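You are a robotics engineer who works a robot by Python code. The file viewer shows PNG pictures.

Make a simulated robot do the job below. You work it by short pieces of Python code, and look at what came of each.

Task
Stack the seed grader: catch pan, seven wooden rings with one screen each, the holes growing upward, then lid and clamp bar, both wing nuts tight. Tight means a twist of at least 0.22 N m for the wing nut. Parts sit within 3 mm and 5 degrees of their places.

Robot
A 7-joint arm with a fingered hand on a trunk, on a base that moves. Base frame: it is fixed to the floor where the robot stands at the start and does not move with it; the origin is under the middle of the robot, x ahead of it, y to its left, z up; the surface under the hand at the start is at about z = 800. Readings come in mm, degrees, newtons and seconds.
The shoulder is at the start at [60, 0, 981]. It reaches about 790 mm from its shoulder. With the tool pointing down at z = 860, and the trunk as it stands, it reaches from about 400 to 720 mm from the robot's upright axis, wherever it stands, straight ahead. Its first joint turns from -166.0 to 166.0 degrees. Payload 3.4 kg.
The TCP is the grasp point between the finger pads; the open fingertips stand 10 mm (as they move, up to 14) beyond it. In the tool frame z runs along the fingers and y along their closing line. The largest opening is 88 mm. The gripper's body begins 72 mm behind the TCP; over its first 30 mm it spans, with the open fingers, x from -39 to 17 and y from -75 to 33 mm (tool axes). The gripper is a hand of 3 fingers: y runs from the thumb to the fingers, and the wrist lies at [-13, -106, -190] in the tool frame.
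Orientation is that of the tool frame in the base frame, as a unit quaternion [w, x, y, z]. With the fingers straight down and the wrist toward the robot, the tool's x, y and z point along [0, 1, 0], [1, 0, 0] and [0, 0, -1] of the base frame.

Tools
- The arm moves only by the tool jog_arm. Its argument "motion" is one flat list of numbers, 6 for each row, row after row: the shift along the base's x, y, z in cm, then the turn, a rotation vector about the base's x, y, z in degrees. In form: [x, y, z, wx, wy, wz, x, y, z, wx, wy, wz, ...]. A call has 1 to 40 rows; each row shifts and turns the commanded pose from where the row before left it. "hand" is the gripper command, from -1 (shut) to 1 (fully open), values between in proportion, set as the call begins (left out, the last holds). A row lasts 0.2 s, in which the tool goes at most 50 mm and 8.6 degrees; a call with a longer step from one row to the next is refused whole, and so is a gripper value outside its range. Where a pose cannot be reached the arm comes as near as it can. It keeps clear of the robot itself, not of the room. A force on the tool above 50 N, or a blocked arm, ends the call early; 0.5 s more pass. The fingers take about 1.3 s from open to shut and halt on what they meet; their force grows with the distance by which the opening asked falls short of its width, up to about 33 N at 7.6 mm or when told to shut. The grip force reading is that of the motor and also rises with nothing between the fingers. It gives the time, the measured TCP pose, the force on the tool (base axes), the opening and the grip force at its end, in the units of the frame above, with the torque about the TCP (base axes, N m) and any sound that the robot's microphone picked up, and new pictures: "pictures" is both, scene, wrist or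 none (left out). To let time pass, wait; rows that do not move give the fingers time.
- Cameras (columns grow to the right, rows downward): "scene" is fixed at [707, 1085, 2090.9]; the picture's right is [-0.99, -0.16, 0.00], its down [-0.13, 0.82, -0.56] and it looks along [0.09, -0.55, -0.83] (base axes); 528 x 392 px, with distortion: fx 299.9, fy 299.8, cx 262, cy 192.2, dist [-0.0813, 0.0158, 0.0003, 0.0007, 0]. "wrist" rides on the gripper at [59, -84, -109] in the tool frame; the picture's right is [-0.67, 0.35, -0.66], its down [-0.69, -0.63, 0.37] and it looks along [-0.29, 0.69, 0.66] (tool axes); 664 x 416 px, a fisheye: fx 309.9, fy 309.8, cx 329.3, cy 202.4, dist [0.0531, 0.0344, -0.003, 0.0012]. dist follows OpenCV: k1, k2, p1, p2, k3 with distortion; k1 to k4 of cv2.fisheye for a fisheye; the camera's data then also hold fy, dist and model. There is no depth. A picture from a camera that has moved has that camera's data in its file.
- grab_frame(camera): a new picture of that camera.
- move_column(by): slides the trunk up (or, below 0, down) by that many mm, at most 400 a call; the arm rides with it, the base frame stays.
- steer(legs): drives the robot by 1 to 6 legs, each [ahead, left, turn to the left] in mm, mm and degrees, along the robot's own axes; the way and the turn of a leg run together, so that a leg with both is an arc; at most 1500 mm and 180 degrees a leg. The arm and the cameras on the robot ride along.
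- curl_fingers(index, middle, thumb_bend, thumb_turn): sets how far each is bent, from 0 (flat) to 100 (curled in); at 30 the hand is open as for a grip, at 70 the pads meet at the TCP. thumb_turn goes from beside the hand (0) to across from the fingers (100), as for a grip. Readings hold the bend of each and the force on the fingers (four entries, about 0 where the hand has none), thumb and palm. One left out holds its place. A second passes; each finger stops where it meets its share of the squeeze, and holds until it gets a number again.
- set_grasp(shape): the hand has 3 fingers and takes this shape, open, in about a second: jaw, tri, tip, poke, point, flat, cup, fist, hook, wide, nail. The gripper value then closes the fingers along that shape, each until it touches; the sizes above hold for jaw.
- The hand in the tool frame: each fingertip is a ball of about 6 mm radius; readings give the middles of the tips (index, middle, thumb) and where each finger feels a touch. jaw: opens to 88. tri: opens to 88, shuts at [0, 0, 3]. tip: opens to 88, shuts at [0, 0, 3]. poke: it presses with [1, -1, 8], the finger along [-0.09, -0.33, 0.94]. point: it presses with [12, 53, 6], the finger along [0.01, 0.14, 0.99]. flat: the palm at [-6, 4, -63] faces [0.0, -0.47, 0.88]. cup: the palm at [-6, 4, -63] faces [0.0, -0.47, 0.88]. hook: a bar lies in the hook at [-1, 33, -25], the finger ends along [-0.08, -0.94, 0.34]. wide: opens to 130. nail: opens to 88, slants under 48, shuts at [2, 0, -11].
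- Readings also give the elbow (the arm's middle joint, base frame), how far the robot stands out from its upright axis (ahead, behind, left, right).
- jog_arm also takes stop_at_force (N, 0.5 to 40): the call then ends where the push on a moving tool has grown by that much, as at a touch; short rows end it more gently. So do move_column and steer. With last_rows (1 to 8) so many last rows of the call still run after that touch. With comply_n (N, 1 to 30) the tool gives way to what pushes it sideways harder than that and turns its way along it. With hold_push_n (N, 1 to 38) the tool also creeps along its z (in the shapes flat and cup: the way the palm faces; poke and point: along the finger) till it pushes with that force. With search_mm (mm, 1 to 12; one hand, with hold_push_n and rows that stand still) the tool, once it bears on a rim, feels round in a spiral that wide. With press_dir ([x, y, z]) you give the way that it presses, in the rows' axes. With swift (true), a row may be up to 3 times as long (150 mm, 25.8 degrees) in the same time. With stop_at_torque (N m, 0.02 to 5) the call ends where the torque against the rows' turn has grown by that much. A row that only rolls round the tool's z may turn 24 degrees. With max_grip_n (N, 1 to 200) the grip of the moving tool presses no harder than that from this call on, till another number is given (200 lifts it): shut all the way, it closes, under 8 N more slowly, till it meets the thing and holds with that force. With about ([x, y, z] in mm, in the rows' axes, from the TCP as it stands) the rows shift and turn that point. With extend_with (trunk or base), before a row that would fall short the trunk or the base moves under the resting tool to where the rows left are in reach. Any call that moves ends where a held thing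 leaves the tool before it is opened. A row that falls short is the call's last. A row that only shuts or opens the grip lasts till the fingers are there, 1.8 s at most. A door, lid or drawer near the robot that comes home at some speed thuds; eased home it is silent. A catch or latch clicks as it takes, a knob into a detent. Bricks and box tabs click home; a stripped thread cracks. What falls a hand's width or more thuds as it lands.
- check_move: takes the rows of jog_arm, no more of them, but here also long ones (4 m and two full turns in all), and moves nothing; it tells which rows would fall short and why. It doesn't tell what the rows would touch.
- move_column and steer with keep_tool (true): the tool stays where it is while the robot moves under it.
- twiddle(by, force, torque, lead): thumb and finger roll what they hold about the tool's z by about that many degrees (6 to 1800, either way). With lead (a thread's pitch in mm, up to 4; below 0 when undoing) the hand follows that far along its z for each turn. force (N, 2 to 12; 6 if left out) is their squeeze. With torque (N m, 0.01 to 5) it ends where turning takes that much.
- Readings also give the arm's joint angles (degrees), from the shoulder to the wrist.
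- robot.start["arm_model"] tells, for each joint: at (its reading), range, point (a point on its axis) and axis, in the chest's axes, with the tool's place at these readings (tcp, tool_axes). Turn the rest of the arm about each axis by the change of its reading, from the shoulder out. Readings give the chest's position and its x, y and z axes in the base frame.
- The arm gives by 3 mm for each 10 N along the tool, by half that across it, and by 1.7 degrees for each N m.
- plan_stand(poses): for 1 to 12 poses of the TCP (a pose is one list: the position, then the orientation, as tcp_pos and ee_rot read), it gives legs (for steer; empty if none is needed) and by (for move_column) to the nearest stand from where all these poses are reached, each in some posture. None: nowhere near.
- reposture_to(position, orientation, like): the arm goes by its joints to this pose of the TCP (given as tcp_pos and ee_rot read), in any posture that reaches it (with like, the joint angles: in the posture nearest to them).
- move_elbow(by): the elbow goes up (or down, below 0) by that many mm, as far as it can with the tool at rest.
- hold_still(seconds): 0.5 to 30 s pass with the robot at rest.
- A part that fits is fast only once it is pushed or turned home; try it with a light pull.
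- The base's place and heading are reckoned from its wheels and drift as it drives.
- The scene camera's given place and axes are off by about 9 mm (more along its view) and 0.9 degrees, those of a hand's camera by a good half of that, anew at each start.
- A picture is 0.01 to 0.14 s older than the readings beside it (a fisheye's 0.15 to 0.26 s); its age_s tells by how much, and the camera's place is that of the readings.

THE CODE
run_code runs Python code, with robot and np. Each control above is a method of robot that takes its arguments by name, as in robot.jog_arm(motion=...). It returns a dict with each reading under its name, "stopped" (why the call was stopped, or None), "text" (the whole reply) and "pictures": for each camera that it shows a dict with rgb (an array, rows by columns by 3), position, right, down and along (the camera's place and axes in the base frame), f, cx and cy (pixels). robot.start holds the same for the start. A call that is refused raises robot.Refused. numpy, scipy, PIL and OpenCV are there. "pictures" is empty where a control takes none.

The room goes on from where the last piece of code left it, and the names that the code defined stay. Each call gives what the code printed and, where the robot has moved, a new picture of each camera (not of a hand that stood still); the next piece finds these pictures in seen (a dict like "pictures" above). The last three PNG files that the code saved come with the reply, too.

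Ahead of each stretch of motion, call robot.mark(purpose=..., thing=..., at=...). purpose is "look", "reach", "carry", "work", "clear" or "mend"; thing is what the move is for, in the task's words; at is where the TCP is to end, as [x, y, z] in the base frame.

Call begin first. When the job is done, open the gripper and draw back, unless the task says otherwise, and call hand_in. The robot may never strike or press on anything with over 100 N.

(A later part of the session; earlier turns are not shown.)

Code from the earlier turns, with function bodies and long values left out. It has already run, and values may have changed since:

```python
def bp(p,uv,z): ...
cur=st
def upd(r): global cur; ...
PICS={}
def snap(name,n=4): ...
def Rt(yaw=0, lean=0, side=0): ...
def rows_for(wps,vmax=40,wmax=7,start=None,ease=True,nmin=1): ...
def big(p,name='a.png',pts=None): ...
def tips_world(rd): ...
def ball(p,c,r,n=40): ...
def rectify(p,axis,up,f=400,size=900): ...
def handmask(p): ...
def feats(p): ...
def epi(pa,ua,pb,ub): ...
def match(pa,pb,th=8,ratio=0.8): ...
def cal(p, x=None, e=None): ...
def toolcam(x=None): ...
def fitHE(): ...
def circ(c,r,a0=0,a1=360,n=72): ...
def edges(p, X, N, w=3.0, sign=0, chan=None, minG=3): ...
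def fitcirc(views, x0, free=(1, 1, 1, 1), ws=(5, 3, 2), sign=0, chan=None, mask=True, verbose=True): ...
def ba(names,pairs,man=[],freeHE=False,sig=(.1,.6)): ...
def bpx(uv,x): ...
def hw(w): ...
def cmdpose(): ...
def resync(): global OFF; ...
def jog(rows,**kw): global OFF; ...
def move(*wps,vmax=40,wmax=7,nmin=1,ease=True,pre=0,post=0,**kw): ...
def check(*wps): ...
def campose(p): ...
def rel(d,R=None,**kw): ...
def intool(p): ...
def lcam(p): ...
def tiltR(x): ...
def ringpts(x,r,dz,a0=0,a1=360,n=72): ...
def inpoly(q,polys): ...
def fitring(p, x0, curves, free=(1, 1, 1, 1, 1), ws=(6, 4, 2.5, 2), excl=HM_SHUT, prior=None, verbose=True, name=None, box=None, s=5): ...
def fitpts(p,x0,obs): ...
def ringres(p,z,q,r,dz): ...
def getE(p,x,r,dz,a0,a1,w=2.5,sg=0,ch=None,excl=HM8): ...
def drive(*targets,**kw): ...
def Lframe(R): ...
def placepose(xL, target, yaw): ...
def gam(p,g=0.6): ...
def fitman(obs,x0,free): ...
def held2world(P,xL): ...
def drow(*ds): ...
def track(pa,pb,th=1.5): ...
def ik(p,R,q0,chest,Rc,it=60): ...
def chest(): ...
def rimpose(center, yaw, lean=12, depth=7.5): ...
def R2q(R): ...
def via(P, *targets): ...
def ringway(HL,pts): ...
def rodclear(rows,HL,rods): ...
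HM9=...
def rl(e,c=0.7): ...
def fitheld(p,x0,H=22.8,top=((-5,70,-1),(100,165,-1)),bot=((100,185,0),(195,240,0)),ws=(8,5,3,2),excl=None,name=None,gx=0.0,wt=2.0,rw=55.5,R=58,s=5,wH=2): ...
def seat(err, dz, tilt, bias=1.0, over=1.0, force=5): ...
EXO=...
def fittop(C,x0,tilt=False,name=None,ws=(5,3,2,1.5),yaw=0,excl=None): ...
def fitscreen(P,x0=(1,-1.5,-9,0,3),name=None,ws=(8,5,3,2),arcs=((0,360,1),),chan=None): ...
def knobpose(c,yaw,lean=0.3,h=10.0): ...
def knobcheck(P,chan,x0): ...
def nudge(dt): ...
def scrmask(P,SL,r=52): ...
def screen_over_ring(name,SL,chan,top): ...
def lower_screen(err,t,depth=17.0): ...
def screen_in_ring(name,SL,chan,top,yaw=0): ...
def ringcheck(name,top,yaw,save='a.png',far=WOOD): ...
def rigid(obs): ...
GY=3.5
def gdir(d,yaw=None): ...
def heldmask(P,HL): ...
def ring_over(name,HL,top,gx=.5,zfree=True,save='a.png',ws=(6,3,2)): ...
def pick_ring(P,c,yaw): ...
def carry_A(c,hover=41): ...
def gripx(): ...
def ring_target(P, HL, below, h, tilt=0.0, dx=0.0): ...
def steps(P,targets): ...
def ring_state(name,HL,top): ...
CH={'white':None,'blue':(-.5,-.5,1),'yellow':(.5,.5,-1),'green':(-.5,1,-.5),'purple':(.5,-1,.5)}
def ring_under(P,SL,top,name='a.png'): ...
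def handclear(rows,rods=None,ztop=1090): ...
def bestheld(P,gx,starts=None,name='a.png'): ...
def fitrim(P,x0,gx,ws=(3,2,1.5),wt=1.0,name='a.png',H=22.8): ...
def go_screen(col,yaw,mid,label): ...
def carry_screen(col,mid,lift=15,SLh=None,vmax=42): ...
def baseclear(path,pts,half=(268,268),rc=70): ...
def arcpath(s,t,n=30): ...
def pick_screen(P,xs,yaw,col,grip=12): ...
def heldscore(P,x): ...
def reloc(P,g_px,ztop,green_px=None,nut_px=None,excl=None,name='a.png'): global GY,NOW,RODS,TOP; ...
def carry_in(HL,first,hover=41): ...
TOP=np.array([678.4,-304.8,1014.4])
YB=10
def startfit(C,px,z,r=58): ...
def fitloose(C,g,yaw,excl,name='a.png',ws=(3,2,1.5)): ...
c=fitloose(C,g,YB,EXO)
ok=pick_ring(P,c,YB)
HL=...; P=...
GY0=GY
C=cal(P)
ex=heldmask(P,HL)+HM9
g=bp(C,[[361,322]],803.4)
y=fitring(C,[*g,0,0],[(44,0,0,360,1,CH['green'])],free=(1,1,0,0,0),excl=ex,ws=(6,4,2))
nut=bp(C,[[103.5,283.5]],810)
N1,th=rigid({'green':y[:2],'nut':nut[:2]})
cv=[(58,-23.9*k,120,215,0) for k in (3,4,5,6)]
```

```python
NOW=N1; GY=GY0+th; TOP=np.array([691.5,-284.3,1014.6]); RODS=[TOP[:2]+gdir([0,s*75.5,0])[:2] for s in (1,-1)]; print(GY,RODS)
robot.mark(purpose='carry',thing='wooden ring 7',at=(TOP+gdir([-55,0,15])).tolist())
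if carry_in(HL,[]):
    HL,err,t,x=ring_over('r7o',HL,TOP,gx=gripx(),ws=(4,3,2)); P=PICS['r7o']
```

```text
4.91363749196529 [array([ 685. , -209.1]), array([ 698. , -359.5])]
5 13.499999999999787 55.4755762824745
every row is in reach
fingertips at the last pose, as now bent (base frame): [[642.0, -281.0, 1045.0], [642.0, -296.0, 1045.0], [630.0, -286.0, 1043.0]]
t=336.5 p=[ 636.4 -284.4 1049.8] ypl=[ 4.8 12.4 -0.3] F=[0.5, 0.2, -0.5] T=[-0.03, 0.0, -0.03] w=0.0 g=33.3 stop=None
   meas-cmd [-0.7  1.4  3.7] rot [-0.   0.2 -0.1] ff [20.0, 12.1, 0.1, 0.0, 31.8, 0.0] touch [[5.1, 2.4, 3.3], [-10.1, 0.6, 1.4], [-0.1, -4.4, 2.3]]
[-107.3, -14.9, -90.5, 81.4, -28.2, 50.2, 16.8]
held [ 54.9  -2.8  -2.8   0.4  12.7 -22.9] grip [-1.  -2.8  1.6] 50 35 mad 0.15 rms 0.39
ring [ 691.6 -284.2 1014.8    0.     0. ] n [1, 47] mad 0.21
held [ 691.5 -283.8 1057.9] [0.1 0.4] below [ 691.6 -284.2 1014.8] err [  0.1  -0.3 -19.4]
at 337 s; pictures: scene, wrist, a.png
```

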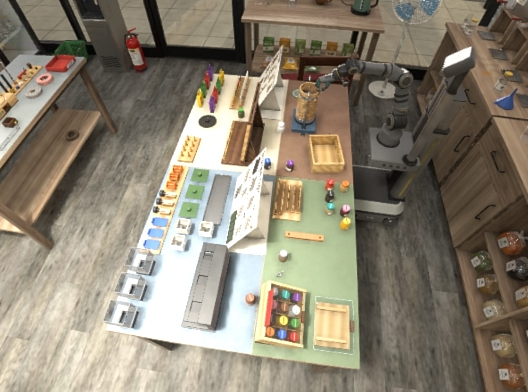

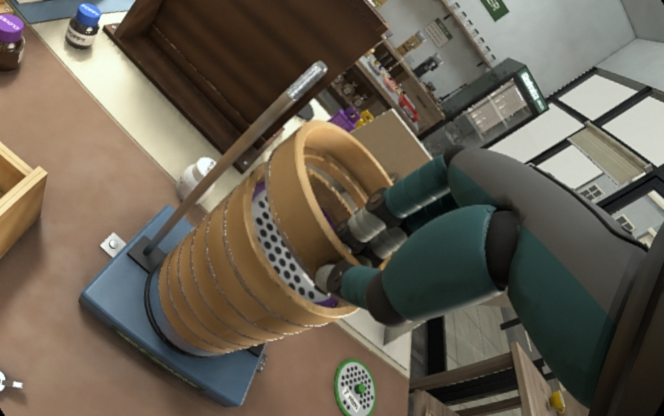

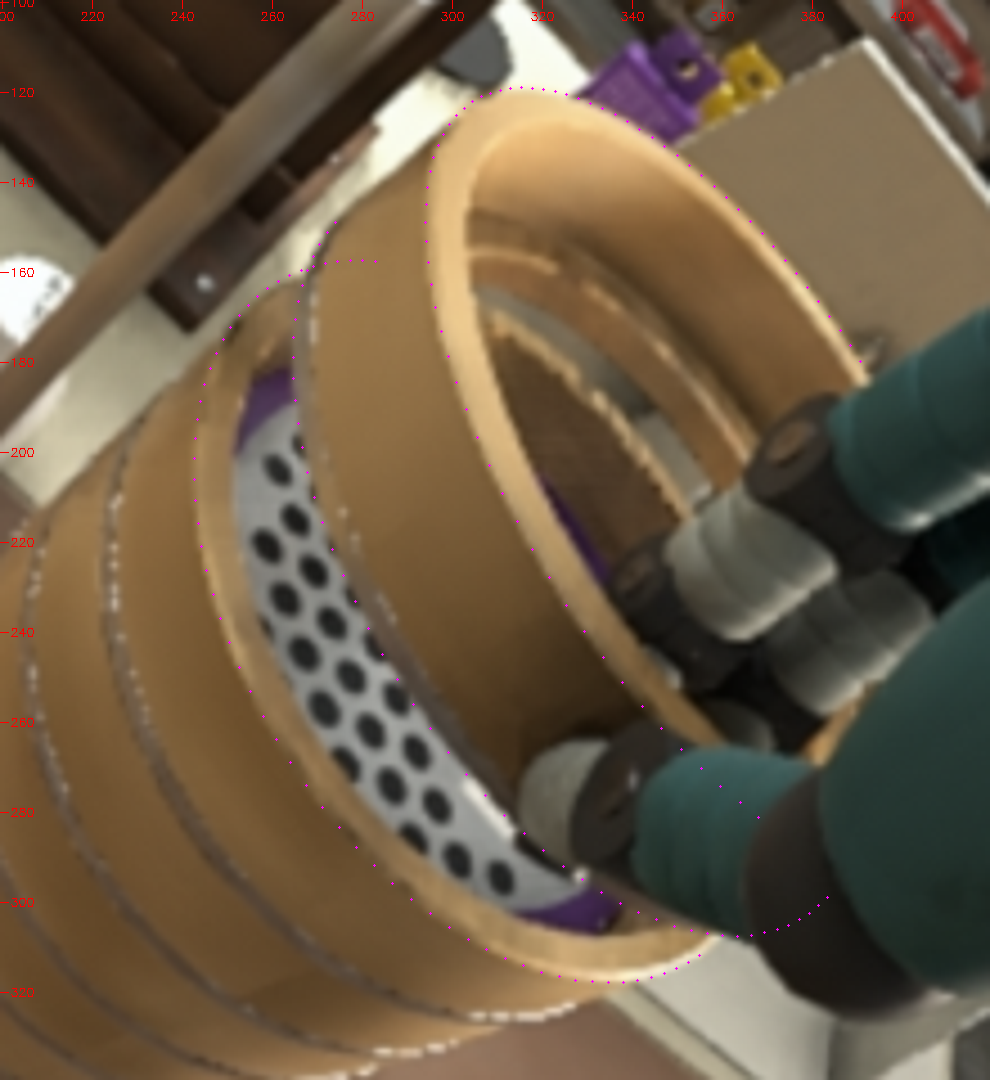

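```python
jog(steps(P,[ring_target(P,HL,x+[0,.8,0],13,1.0,-.7),ring_target(P,HL,x+[0,.8,0],7.5,1.2,-.7)])+[[0]*6])
HL,err,t,x=ring_over('r7p',HL,x,gx=gripx(),ws=(3,2,2),save='b.png'); P=PICS['r7p']
if np.linalg.norm(err[:2]+[-.5,.7])<2.2:
    xx=x+[-.3,.8,0]
    jog(steps(P,[ring_target(P,HL,xx,6.5,1.2,-.3),ring_target(P,HL,xx,4.5,1.1,-.1),ring_target(P,HL,xx,2.5,.9,0),ring_target(P,HL,xx,.8,.4,0),ring_target(P,HL,xx,-.8,0,0)])+[[0]*6],stop_at_force=4)
    P=snap('r7s',6)
    Hs=[fitrim(P,HL+[0,0,dz,0,-dz*.9,0],gripx(),ws=(4,3,2,1.5),name=None) for dz in (0,2,4)]
    H2=fitrim(P,max(Hs,key=lambda H:heldscore(P,H)),gripx(),ws=(1.5,)); h,t=held2world(P,H2); print(h,t,h[2]-x[2]-23.7)
```

```text
[[-0.03, 0.04, -0.58, -0.17, 0.63, 0.0], [0.01, 0.0, -0.53, -0.02, 0.2, 0.0]]
t=337.7 p=[ 637.2 -285.5 1036.1] ypl=[ 4.8 11.8 -0.7] F=[-0.9, 0.8, -0.6] T=[0.01, 0.01, -0.02] w=0.0 g=32.8 stop=None
   meas-cmd [ 0.3 -0.1  1.1] rot [-0.3 -0.  -0.2] ff [19.9, 12.0, 0.0, 0.0, 31.9, 0.1] touch [[5.5, 2.1, 3.2], [-9.3, 1.1, 2.0], [0.1, -3.7, 2.0]]
held [ 54.9  -2.9  -2.9   0.4  12.7 -22.7] grip [-1.  -2.9  1.5] 52 35 mad 0.17 rms 0.37
ring [ 688.6 -283.8 1014.7    0.     0. ] n [0, 39] mad 0.12
held [ 690.7 -284.6 1043.9] [-0.1  0.8] below [ 688.6 -283.8 1014.7] err [-2.1  0.8 -5.5]
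at 338 s; pictures: scene, wrist, b.png
```

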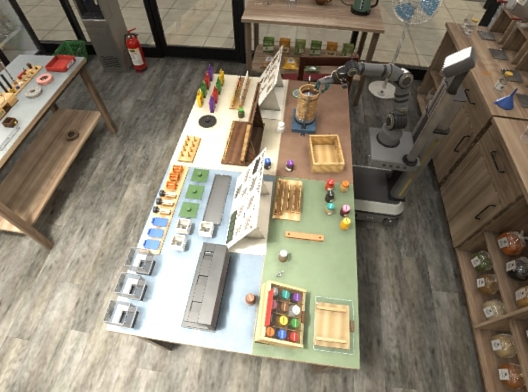

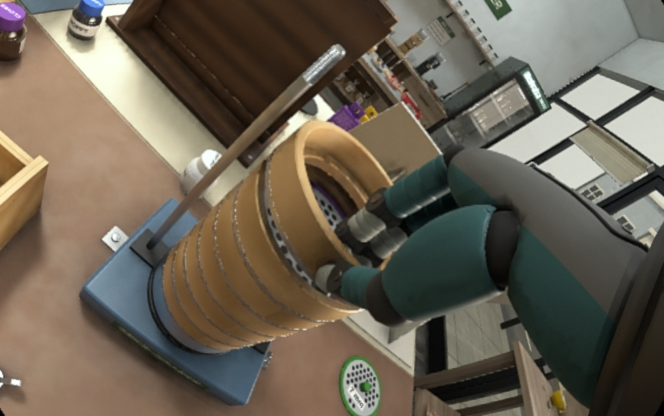

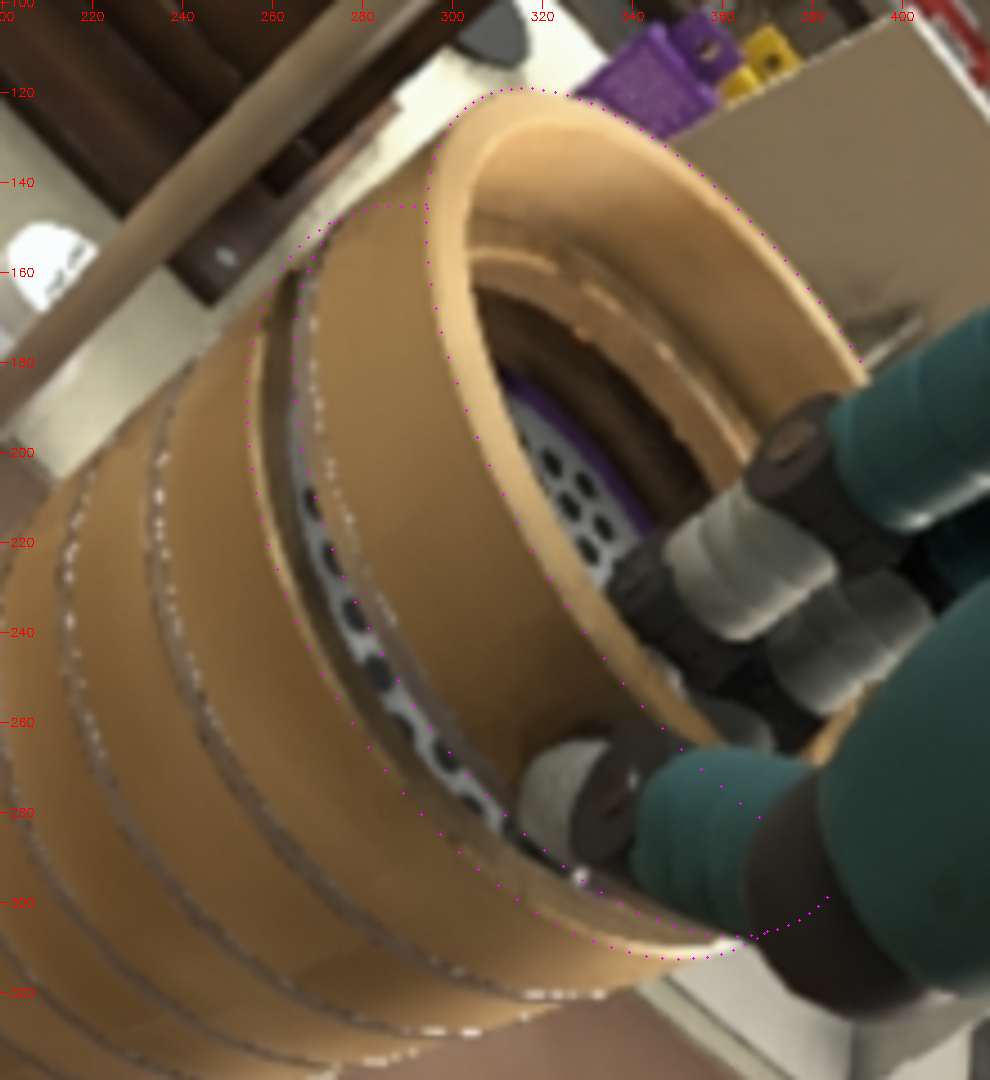

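```python
xx=x+[-.2,.6,0]
jog(steps(P,[ring_target(P,HL,xx,5.7,.9,-.3)])+[[0]*6]+steps(P,[ring_target(P,HL,xx,5.7,.9,-.3),ring_target(P,HL,xx,4,.9,-.2),ring_target(P,HL,xx,2.2,.7,0),ring_target(P,HL,xx,.6,.3,0),ring_target(P,HL,xx,-.9,0,0)])[1:]+[[0]*6],stop_at_force=4)
P=snap('r7s',6)
Hs=[fitrim(P,HL+[0,0,dz,0,-dz*.9,0],gripx(),ws=(4,3,2,1.5),name=None) for dz in (0,2,4)]
H2=fitrim(P,max(Hs,key=lambda H:heldscore(P,H)),gripx(),ws=(1.5,)); h,t=held2world(P,H2); print(h,t,h[2]-x[2]-23.7)
```

```text
[[-0.22, 0.14, 0.03, 0.06, 0.07, -0.0]]
[[-0.22, 0.14, 0.03, 0.06, 0.07, -0.0], [0.01, 0.0, -0.17, 0.0, 0.0, 0.0], [0.01, 0.0, -0.2, 0.02, -0.2, 0.0], [-0.01, -0.0, -0.2, 0.03, -0.4, 0.0], [-0.01, -0.0, -0.18, 0.03, -0.3, 0.0]]
t=339.5 p=[ 635.5 -283.  1032.7] ypl=[ 4.8 12.1 -0.4] F=[0.4, 0.9, 1.0] T=[0.05, 0.02, 0.01] w=0.0 g=33.1 stop=stopped in row 6: the force on the tool changed by as much as was asked; the commanded pose now lies on the row's line, as far along as the tool got
   meas-cmd [0.7 1.  4.8] rot [-0.1  0.6 -0.2] ff [19.8, 12.8, 0.1, 0.1, 32.3, 0.0] touch [[5.3, 1.1, 3.5], [-9.6, 0.5, 2.9], [-1.3, -4.6, 2.0]]
time_s: 339.5
tcp_pos: [635.5, -283.0, 1032.7]
ee_rot: [0.074, 0.674, 0.732, 0.075]
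contact_force: [0.4, 0.9, 1.0]
torque: [0.05, 0.02, 0.01]
grip_width: 0.0
grasp_force: 33.1
shape: wide
bend: [71.0, 71.0, 68.0, 100.0]
finger forces: [19.8, 12.8, 0.1, 0.1, 32.3, 0.0]
fingertips: [[4.9, 3.9, 3.4], [-9.4, 4.5, 2.5], [-1.6, -7.9, 1.9]]
touch: [[5.3, 1.1, 3.5], [-9.6, 0.5, 2.9], [-1.3, -4.6, 2.0]]
joint angles: [-104.3, -14.0, -88.8, 85.0, -27.5, 47.6, 17.2]
elbow: [197.7, -389.0, 1137.0]
joints allow a turn about the tool's z of: [80.0, -80.0]
trunk travel left (down, up): [-356.0, 234.0]
robot x, y, heading: [87.4, -343.0, 3.4]
stands out: [583.0, 270.0, 266.0, 272.0]
chest position: [88.0, -345.4, 882.8]
chest axes: [[0.9984, 0.0558, 0.0004], [-0.0558, 0.9984, -0.0005], [-0.0004, 0.0005, 1.0]]
stopped in row 6: the force on the tool changed by as much as was asked; the commanded pose now lies on the row's line, as far along as the tool got
rim [54.2 -4.5  3.  -6.1 10. ] [7, 18, 16, 19] 0.48 grip [-1.9 -4.8  4.9]
rim [54.3 -2.6  1.2 -2.8 10.8] [3, 18, 16, 18] 0.56 grip [-1.8 -2.7  3.8]
rim [54.   0.7  1.9  2.4  8. ] [32, 24, 26, 20] 0.46 grip [-2.   0.9  1.7]
rim [54.1  0.8  1.8  2.4  7.9] [32, 24, 26, 16] 0.42 grip [-2.   0.9  1.6]
[ 687.5 -279.3 1045.4] [ 2.4 -3.9] 6.930522338704282
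at 339 s; pictures: scene, wrist, a.png
```

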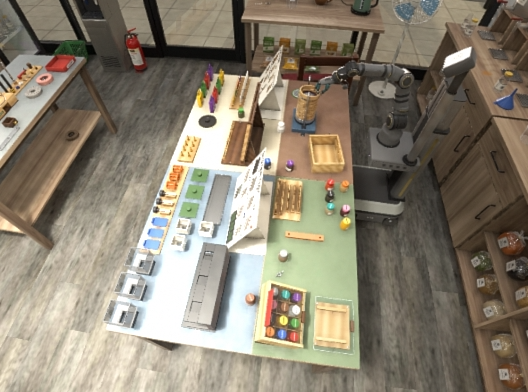

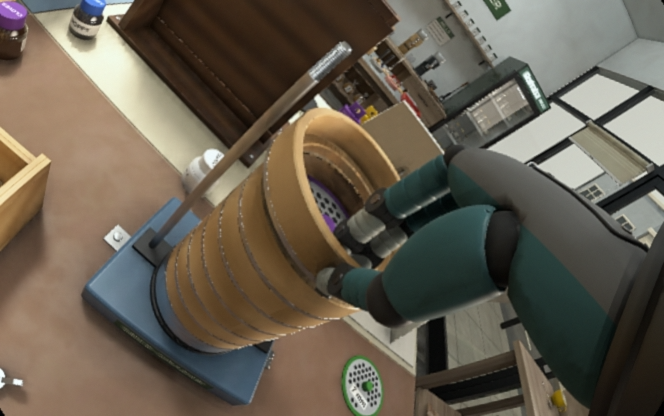

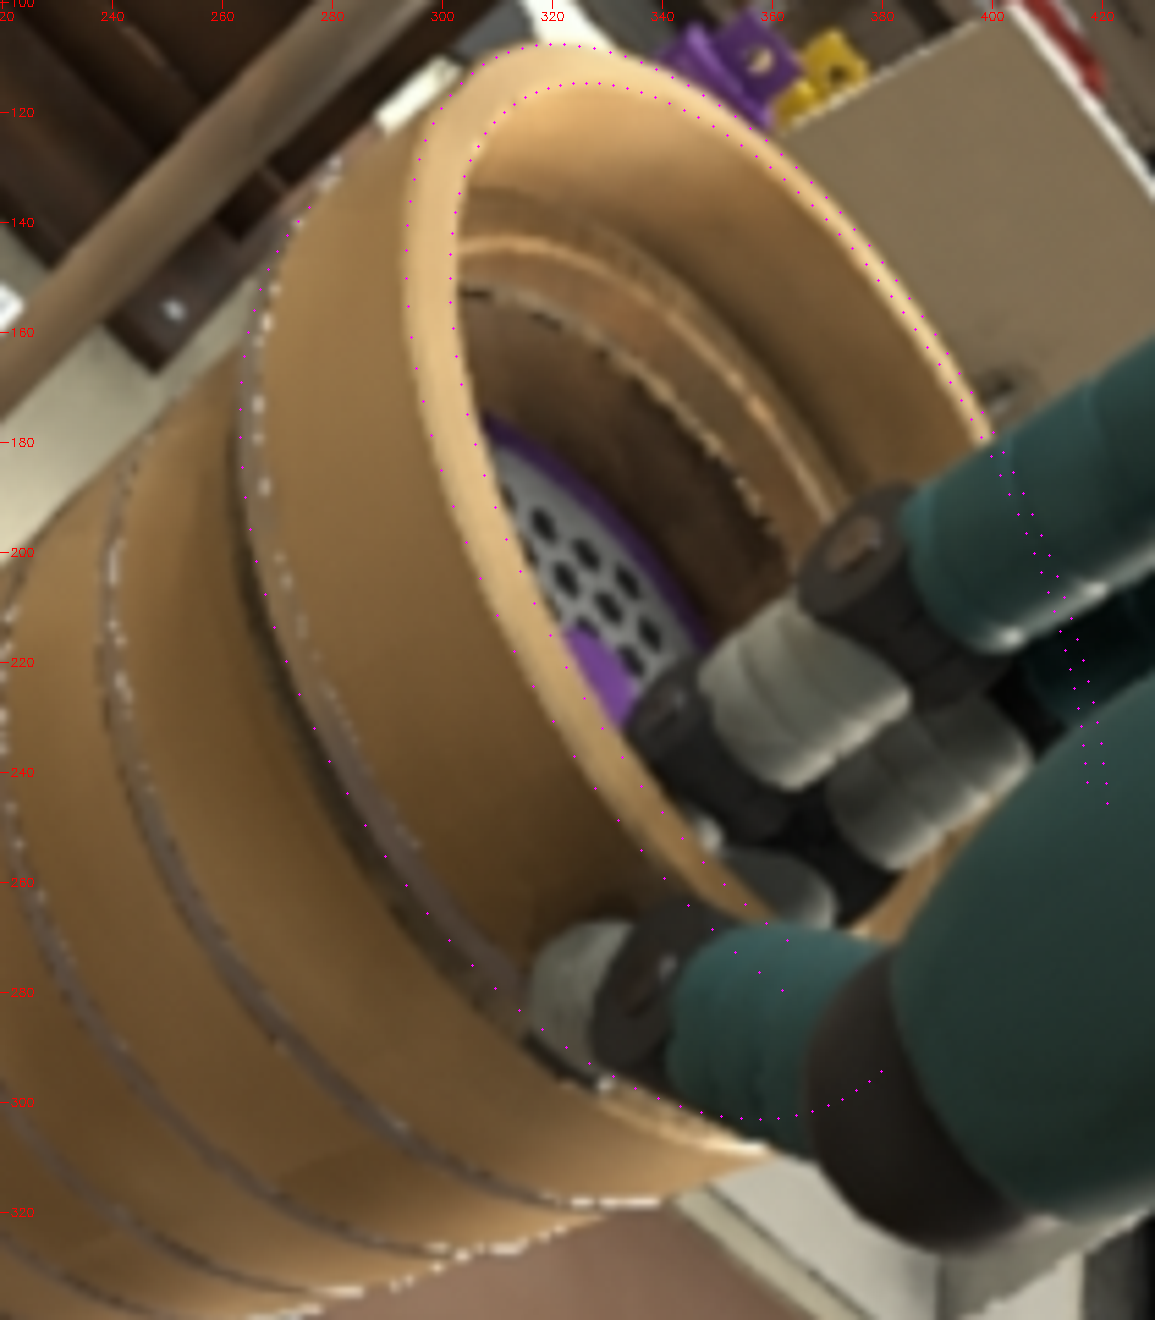

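```python
robot.mark(purpose='mend',thing='wooden ring 7',at=[635,-287,1036])
jog([[0,-.1,.35,0,0,0],[0,-.25,.05,0,0,0],[0]*6])
P=snap('r7u',6)
Hs=[fitrim(P,s,gripx(),ws=(4,3,2,1.5),name=None) for s in ([54,1,1.8,2.4,8],[54.5,0,-.5,1,10.5],[55,-1,-2.5,.5,12.5])]
H2=max(Hs,key=lambda H:heldscore(P,H))
HL,err,t,x=ring_over('r7u',H2,x,gx=gripx(),ws=(2,2)); P=PICS['r7u']
```

```text
t=340.5 p=[ 634.3 -286.6 1037.6] ypl=[ 4.8 12.  -0.5] F=[0.7, 1.1, -0.2] T=[0.0, 0.01, -0.02] w=0.0 g=33.0 stop=None
   meas-cmd [-1.2 -0.1  0.9] rot [-0.1  0.1 -0. ] ff [19.2, 13.1, 0.1, 0.1, 32.4, 0.0] touch [[5.1, 1.3, 2.5], [-9.6, 0.8, 2.7], [-0.8, -5.0, 1.7]]
rim [54.1  1.2  0.7  0.3  8.4] [32, 23, 26, 16] 0.55 grip [-2.   1.3  0.9]
rim [54.4  1.4  1.4 -0.3  9.2] [32, 7, 26, 24] 0.35 grip [-1.7  1.4  2.4]
rim [54.2 -1.4  1.  -5.1 10.8] [4, 20, 17, 17] 0.6 grip [-1.8 -1.7  3.6]
held [ 54.2   1.9   0.9  -0.1   8.6 -23.2] grip [-1.9  1.9  1.3] 50 38 mad 0.21 rms 0.42
ring [ 691.2 -284.5 1014.8    0.     0. ] n [0, 10] mad 0.14
held [ 687.3 -282.7 1050. ] [-0.3 -3.5] below [ 691.2 -284.5 1014.8] err [  3.9  -1.8 -11.6]
at 341 s; pictures: scene, wrist, a.png
```

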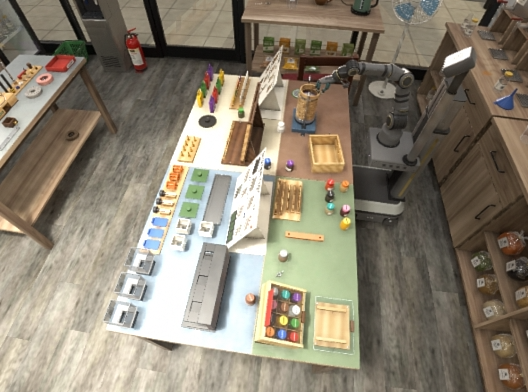

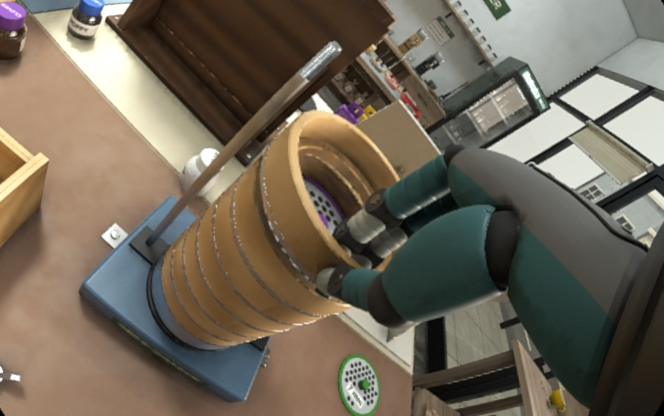

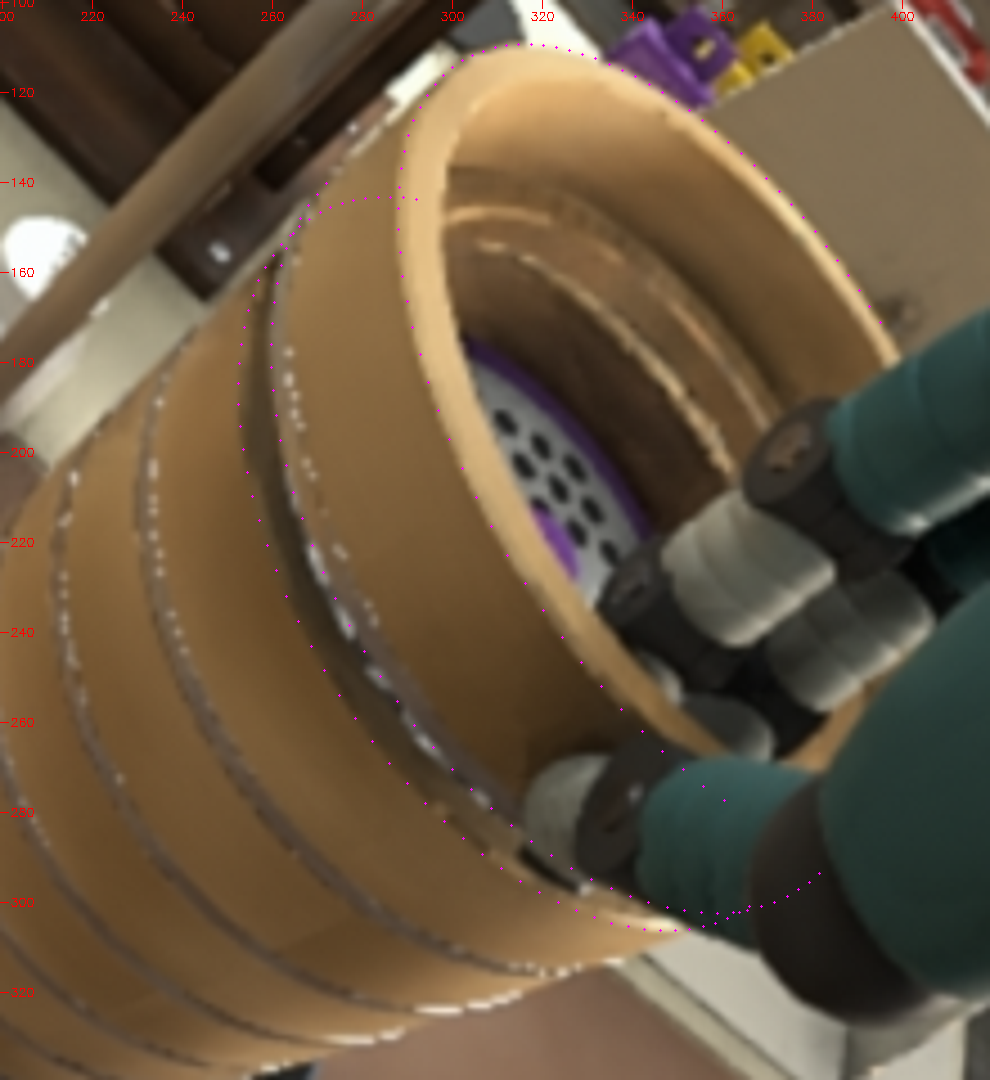

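```python
def seamfit(P,x0,name=None):
    C=cal(P); cv=[(58,-24.0*k,105+GY,235+GY,1,None) for k in (1,2)]
    cv=[(58,-24.0*k,105+GY,232+GY,-1,(1,0,-1)) for k in (1,2)]
    # lower edge of the grey band: wood (below) against grey (above)
    cv=[(58,-24.0*k,105+GY,232+GY,1,(1,0,-1)) for k in (1,2)]
    return fitring(C,[*x0,0,0],cv,free=(1,1,0,0,0),excl=HM9,ws=(4,3,2),name=name,box=(190,150,400,370),s=4)
a=seamfit(PICS['r7o'],[691.6,-284.2,1014.8]); b=seamfit(PICS['r7p'],[688.6,-283.8,1014.8]); c_=seamfit(PICS['r7u'],[690.5,-284.3,1014.8],'b.png')
print(a[:2]-[691.6,-284.2],b[:2]-[688.6,-283.8],c_[:2])
```

```text
ring [ 692.8 -284.8 1014.8    0.     0. ] n [46, 43] mad 0.41
ring [ 690.1 -284.9 1014.8    0.     0. ] n [44, 45] mad 0.46
ring [ 692.4 -285.1 1014.8    0.     0. ] n [44, 48] mad 0.43
[ 1.2 -0.6] [ 1.5 -1.1] [ 692.4 -285.1]
at 341 s; pictures: b.png
```

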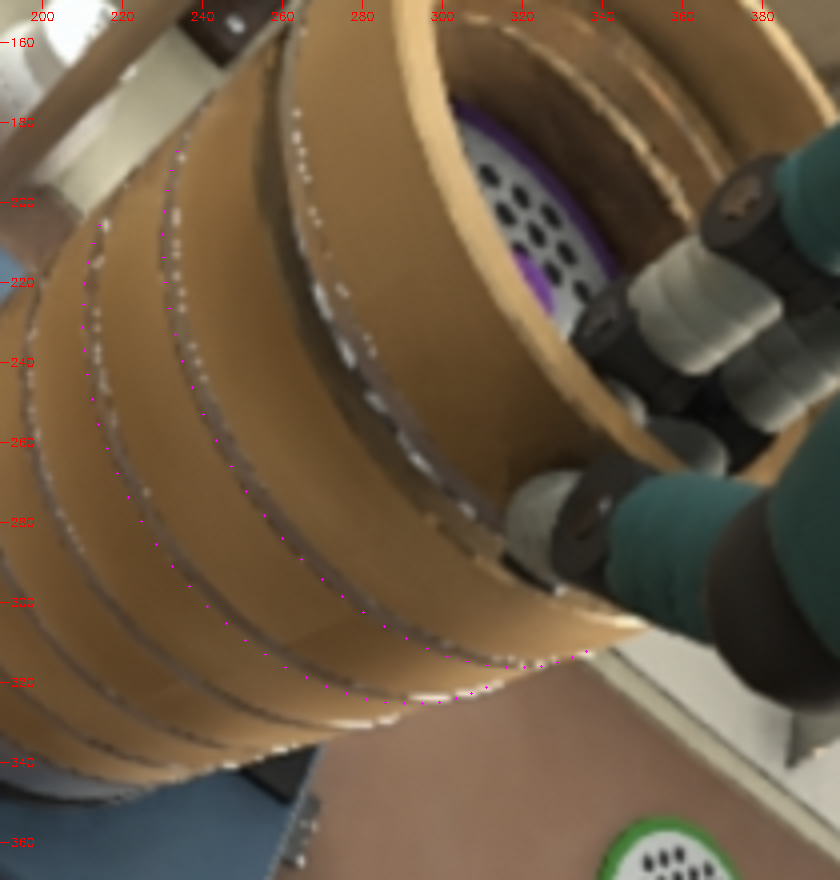

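```python
x=np.array([691.1,-284.4,1014.8])
jog(steps(P,[ring_target(P,HL,x,10,-1,-.3),ring_target(P,HL,x,8,.8,-.3)])+[[0]*6])
HL,err,t,x=ring_over('r7v',HL,x,gx=-1.4,ws=(3,2,2)); P=PICS['r7v']; s=seamfit(P,x); print(s[:2]+[-1.35,.85])
```

```text
[[0.26, -0.17, 0.07, 0.41, 2.5, 0.01], [0.05, 0.01, -0.03, -0.15, 1.79, -0.01]]
t=341.5 p=[ 638.7 -288.  1037. ] ypl=[4.7 8.1 0.5] F=[0.1, 0.5, 0.1] T=[0.0, 0.02, 0.0] w=0.0 g=33.2 stop=None
   meas-cmd [ 0.1  0.2 -0.1] rot [ 0.3 -0.3  0.1] ff [19.2, 12.4, 0.0, 0.0, 31.6, 0.0] touch [[4.9, 1.0, 2.0], [-10.2, 1.0, 2.5], [-0.9, -4.4, 1.4]]
held [ 54.5   1.4   0.7  -0.    8.5 -22.9] grip [-1.6  1.4  1. ] 48 36 mad 0.13 rms 0.3
ring [ 690.1 -283.3 1014.8    0.     0. ] n [0, 38] mad 0.14
held [ 691.9 -283.9 1045.5] [0.5 0.5] below [ 690.1 -283.3 1014.8] err [-1.7  0.6 -7. ]
ring [ 691.4 -284.  1014.8    0.     0. ] n [45, 42] mad 0.43
[ 690.1 -283.1]
at 341 s; pictures: scene, wrist, a.png
```

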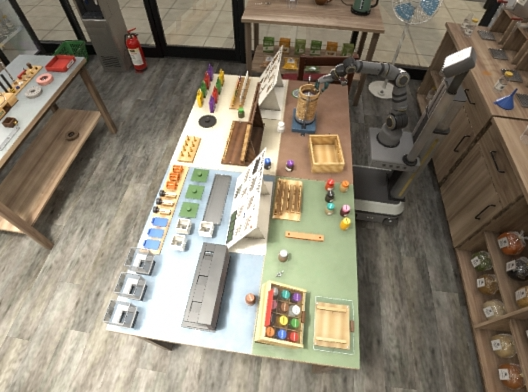

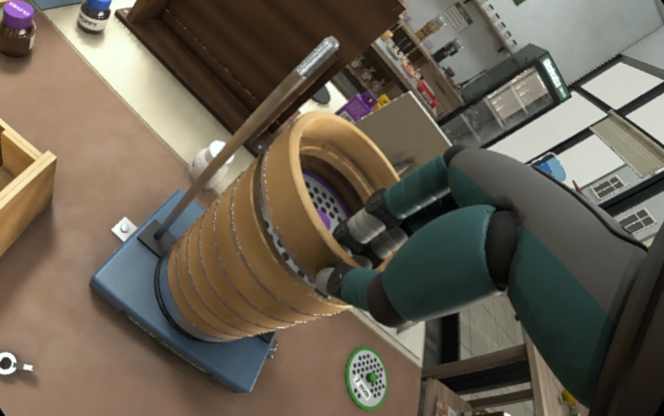

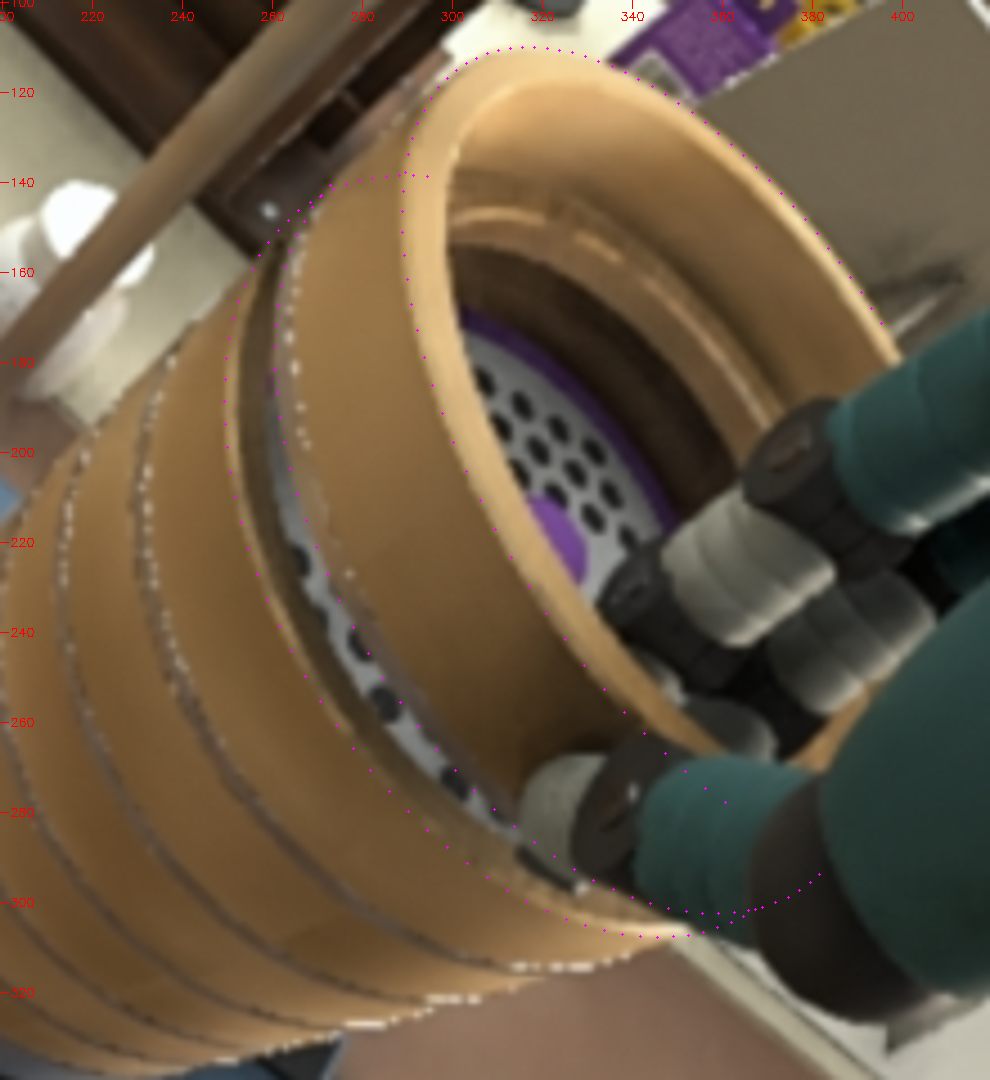

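```python
jog([[-.12,0,-.08,0,0,0],[-.02,0,-.2,0,0,0],[0,0,-.2,0,-.2,0],[0,0,-.18,0,-.3,0],[0,0,-.14,0,0,0],[0]*6],stop_at_force=4)
P=snap('r7w',6)
Hs=[fitrim(P,HL+[0,0,dz,0,-dz*.9,0],-1.4,ws=(4,3,2,1.5),name=None) for dz in (0,2,4)]
H2=fitrim(P,max(Hs,key=lambda H:heldscore(P,H)),-1.4,ws=(1.5,)); h,t=held2world(P,H2); s=seamfit(P,x); print(h,t,h[2]-x[2]-23.7,s[:2]+[-1.35,.85])
```

```text
t=342.9 p=[ 637.6 -288.3 1030.4] ypl=[4.6 8.6 0.5] F=[2.1, 0.0, 0.2] T=[-0.02, -0.01, 0.04] w=0.0 g=33.6 stop=None
   meas-cmd [ 0.4 -0.1  1.3] rot [ 0.3 -0.3 -0. ] ff [19.9, 12.6, 0.1, 0.0, 30.5, 0.0] touch [[5.0, 1.4, 2.9], [-9.9, 1.3, 3.1], [-0.2, -5.2, 2.9]]
rim [54.6 -0.1  1.6 -0.2  7. ] [27, 21, 26, 12] 0.32 grip [-1.5 -0.2  0.5]
rim [54.6 -0.1  1.6 -0.2  7. ] [27, 21, 26, 12] 0.33 grip [-1.5 -0.2  0.5]
rim [54.   1.9  8.6 -2.8  3.1] [5, 23, 9, 23] 0.48 grip [-1.9  1.6  3.6]
rim [54.6 -0.2  1.6 -0.2  7. ] [27, 20, 26, 11] 0.34 grip [-1.4 -0.2  0.4]
ring [ 691.3 -283.7 1014.8    0.     0. ] n [45, 44] mad 0.47
[ 689.7 -285.1 1040.9] [ 0.5 -1.7] 2.3973735174386555 [ 689.9 -282.9]
at 343 s; pictures: scene, wrist, a.png
```

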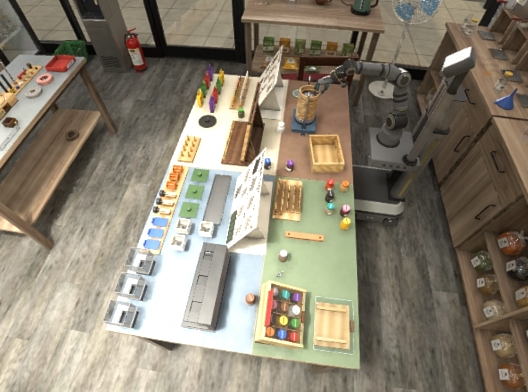

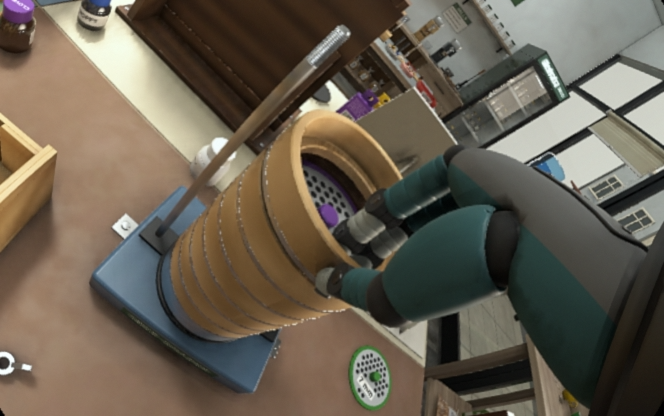

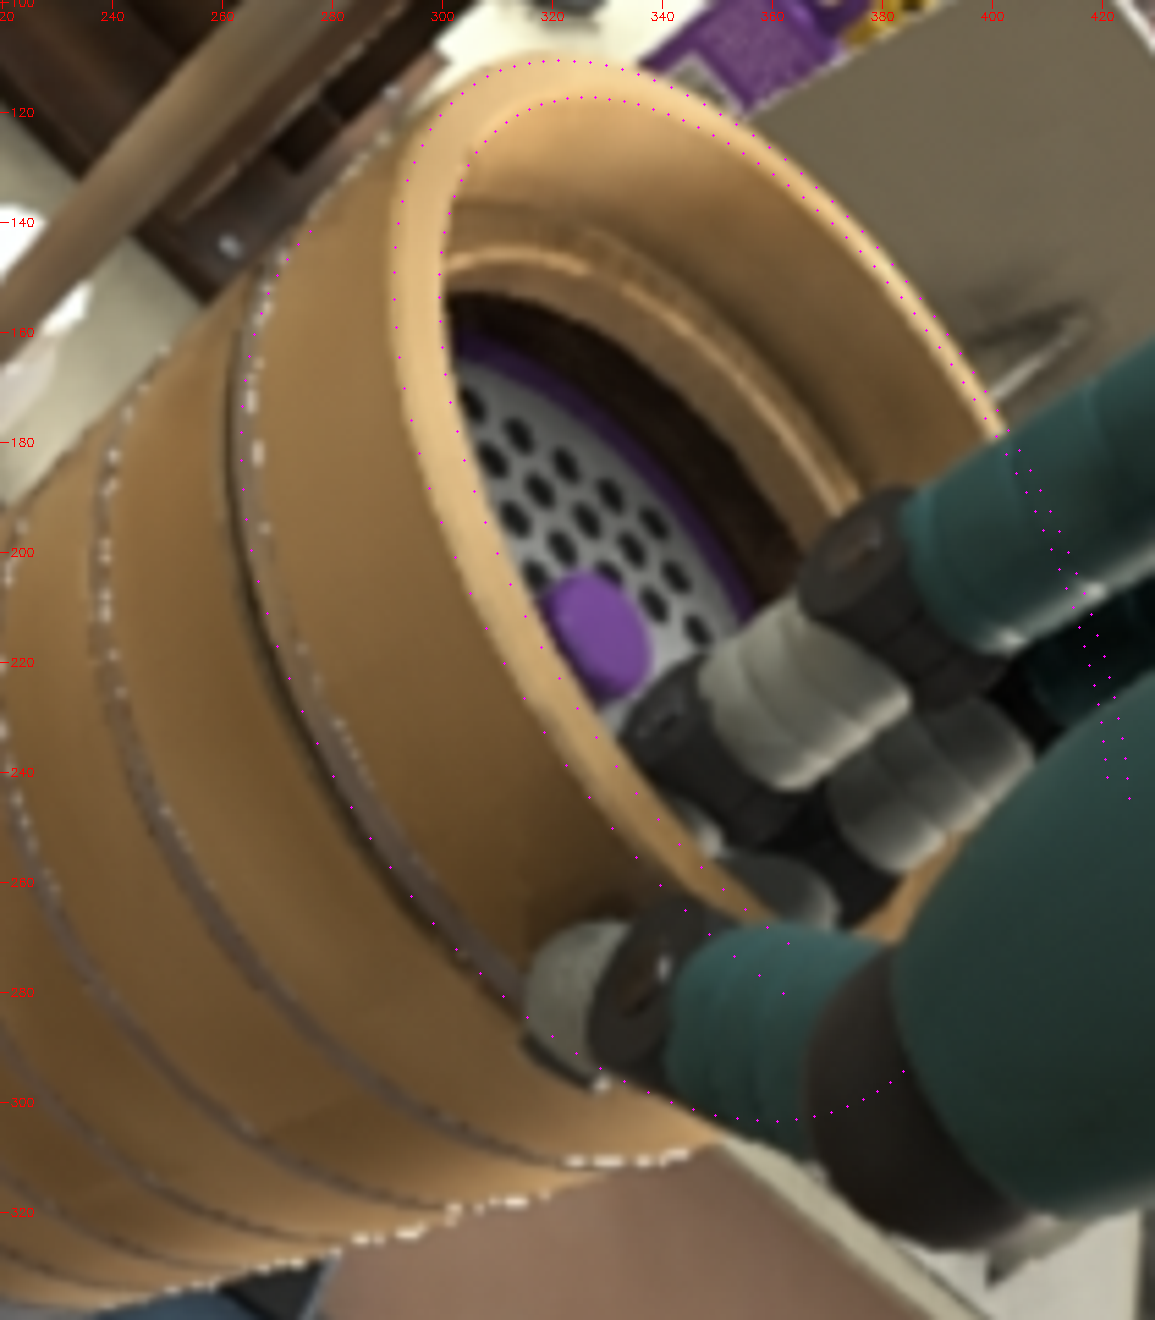

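```python
robot.mark(purpose='clear',thing='wooden ring 7',at=(cmdpose()[0]+[0,0,25]).tolist())
jog(np.vstack([[[0,0,-.08,0,0,0]],np.zeros((3,6)),[[0,0,.5,0,0,0]]]),hand=hw(25))
P=snap('r7r',6); C=cal(P)
cv=[(58,0,-5,85,-1),(58,0,100,200,-1),(52.2,0,100,200,1)]
xr=fitring(C,[690.3,-283.5,1038.6,0,0],cv,free=(1,1,1,0,0),excl=EXO,ws=(4,3,2),name='a.png',box=(220,100,430,340))
TOP=np.array([690.5,-283.7,1038.7])
xg=fitring(C,[*NOW['green'],803.4,0,0],[(44,0,0,360,1,CH['green'])],free=(1,1,0,0,0),excl=EXO,ws=(6,4,2)); NOW['green']=xg[:2].copy()
p,R=cmdpose()
for yaw in (-20,):
    gp,gR=knobpose([*NOW['green'],803.4],yaw)
    check((p+[0,0,17],R),(p+gdir([-22,-8,29]),Rt(GY,8)),([600,-410,1030],Rt(-8,5)),([700,-530,930],Rt(yaw,1)),(gp+[0,0,50],gR),gp)
```

```text
t=345.2 p=[ 636.4 -289.2 1033.3] ypl=[4.6 8.6 0.5] F=[0.2, 0.1, 0.0] T=[0.01, -0.01, 0.0] w=24.5 g=0.1 stop=None
   meas-cmd [-0.8 -1.   0. ] rot [ 0.3 -0.3 -0. ] ff [0.0, 0.0, 0.1, 0.0, 0.1, 0.0] touch None
ring [ 691.3 -283.3 1037.2    0.     0. ] n [23, 40, 34] mad 0.39
ring [ 766.9 -567.6  803.4    0.     0. ] n [144] mad 0.13
every row is in reach
fingertips at the last pose, as now bent (base frame): [[785.0, -568.0, 811.0], [781.0, -582.0, 810.0], [749.0, -560.0, 810.0]]
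at 345 s; pictures: scene, wrist, a.png
```

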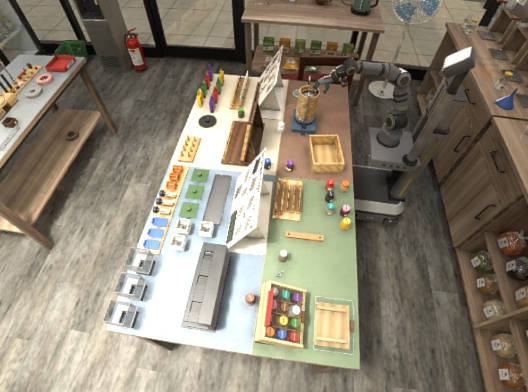

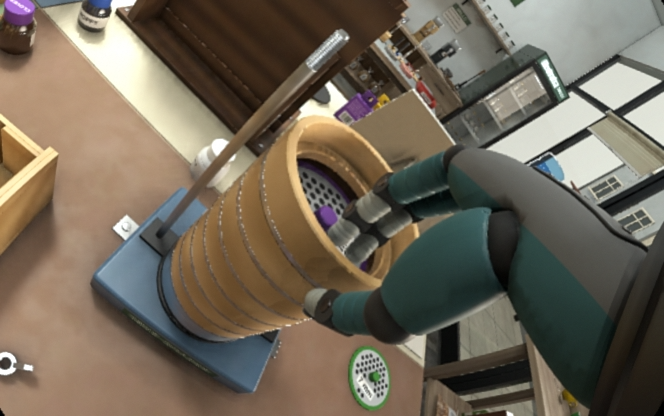

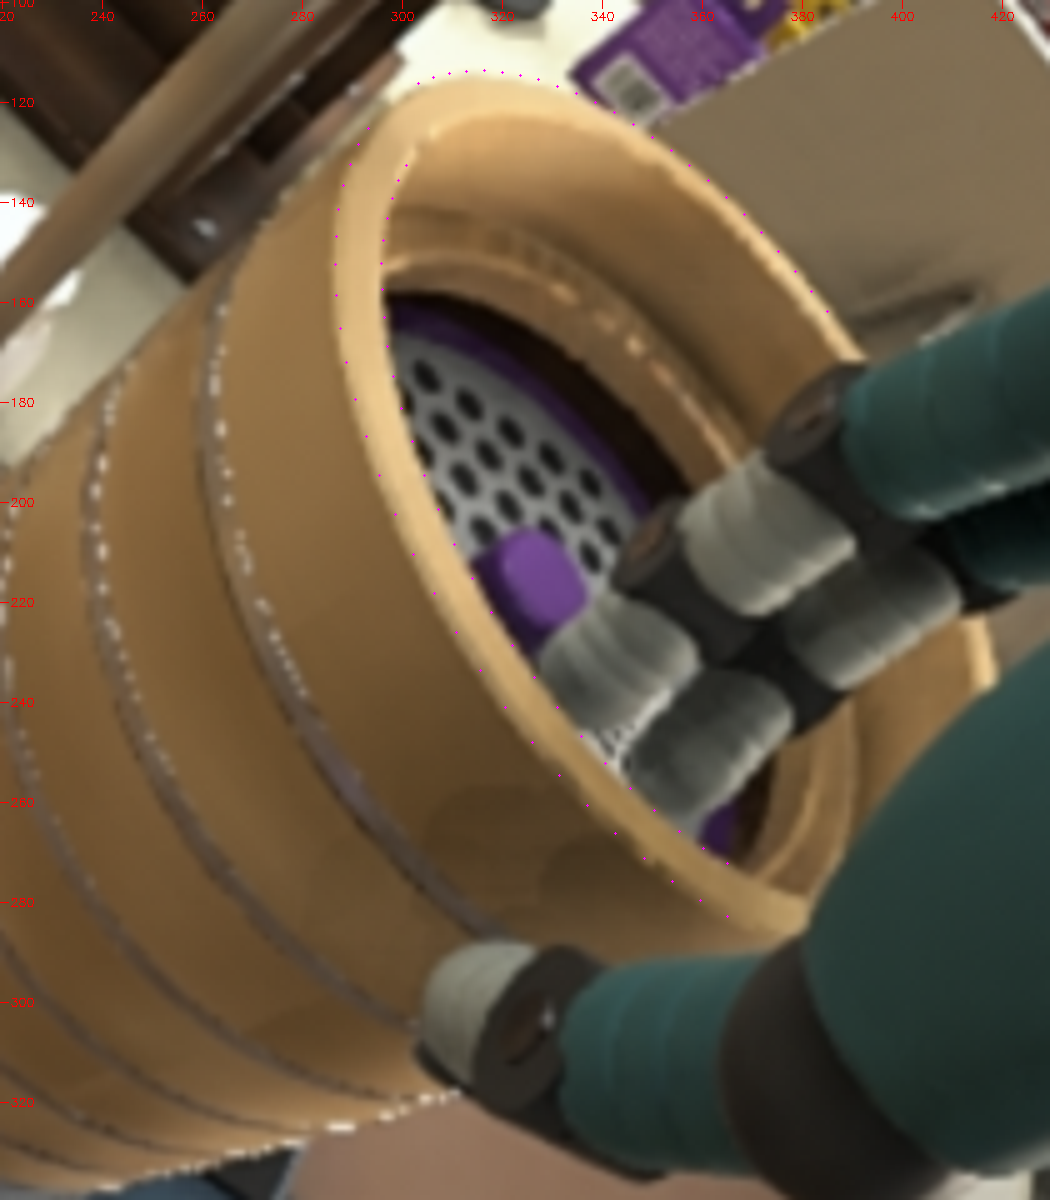

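```python
TOP=np.array([690.7,-283.6,1038.2])
def go_screen(col,yaw,mid,label):
    gp,gR=knobpose([*NOW[col],803.4],yaw)
    robot.mark(purpose='reach',thing=label,at=gp.tolist())
    p,R=cmdpose()
    wp=[(p+[0,0,17],R),(p+gdir([-22,-8,27]),Rt(GY,8))]+mid+[(gp+[0,0,50],gR),(gp+[0,0,22],gR)]
    r=check(*wp,gp); rows=rows_for(wp,42,start=cmdpose()); cl=handclear(rows); print('rod clearance',cl)
    if 'every row' not in r['text'] or cl<12: return None,None
    move(*wp,vmax=42,post=1); print(cur['joint angles'])
    P=snap('s_'+col,6); C=cal(P)
    x=fitring(C,[*NOW[col],803.4,0,0],[(44,0,0,360,1,CH[col])],free=(1,1,0,0,0),excl=EXO,ws=(8,5,3),verbose=False)
    x=fitring(C,x,[(44,0,0,360,1,CH[col])],free=(1,1,1,0,0),excl=EXO,ws=(3,2),name='a.png')
    return P,x
P,xs=go_screen('green',-20,[([612,-400,1035],Rt(-6,5)),([705,-530,930],Rt(-18,1))],'7 mm screen')
```

```text
every row is in reach
fingertips at the last pose, as now bent (base frame): [[785.0, -568.0, 811.0], [781.0, -582.0, 810.0], [749.0, -560.0, 811.0]]
rod clearance 51.09145558073423
t=349.3 p=[ 766.7 -566.6  835. ] ypl=[-20.1   0.5   0.2] F=[-0.7, 0.3, 0.5] T=[-0.02, -0.01, 0.01] w=24.4 g=0.0 stop=None
   meas-cmd [-0.4 -0.9 -0. ] rot [ 0.2 -0.2 -0.1] ff [0.1, 0.1, 0.0, 0.0, 0.0, 0.0] touch None
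[-141.8, -65.5, -126.0, 29.9, -53.7, 58.4, 10.4]
ring [ 765.8 -566.1  804.4    0.     0. ] n [116] mad 0.1
at 349 s; pictures: scene, wrist, a.png
```

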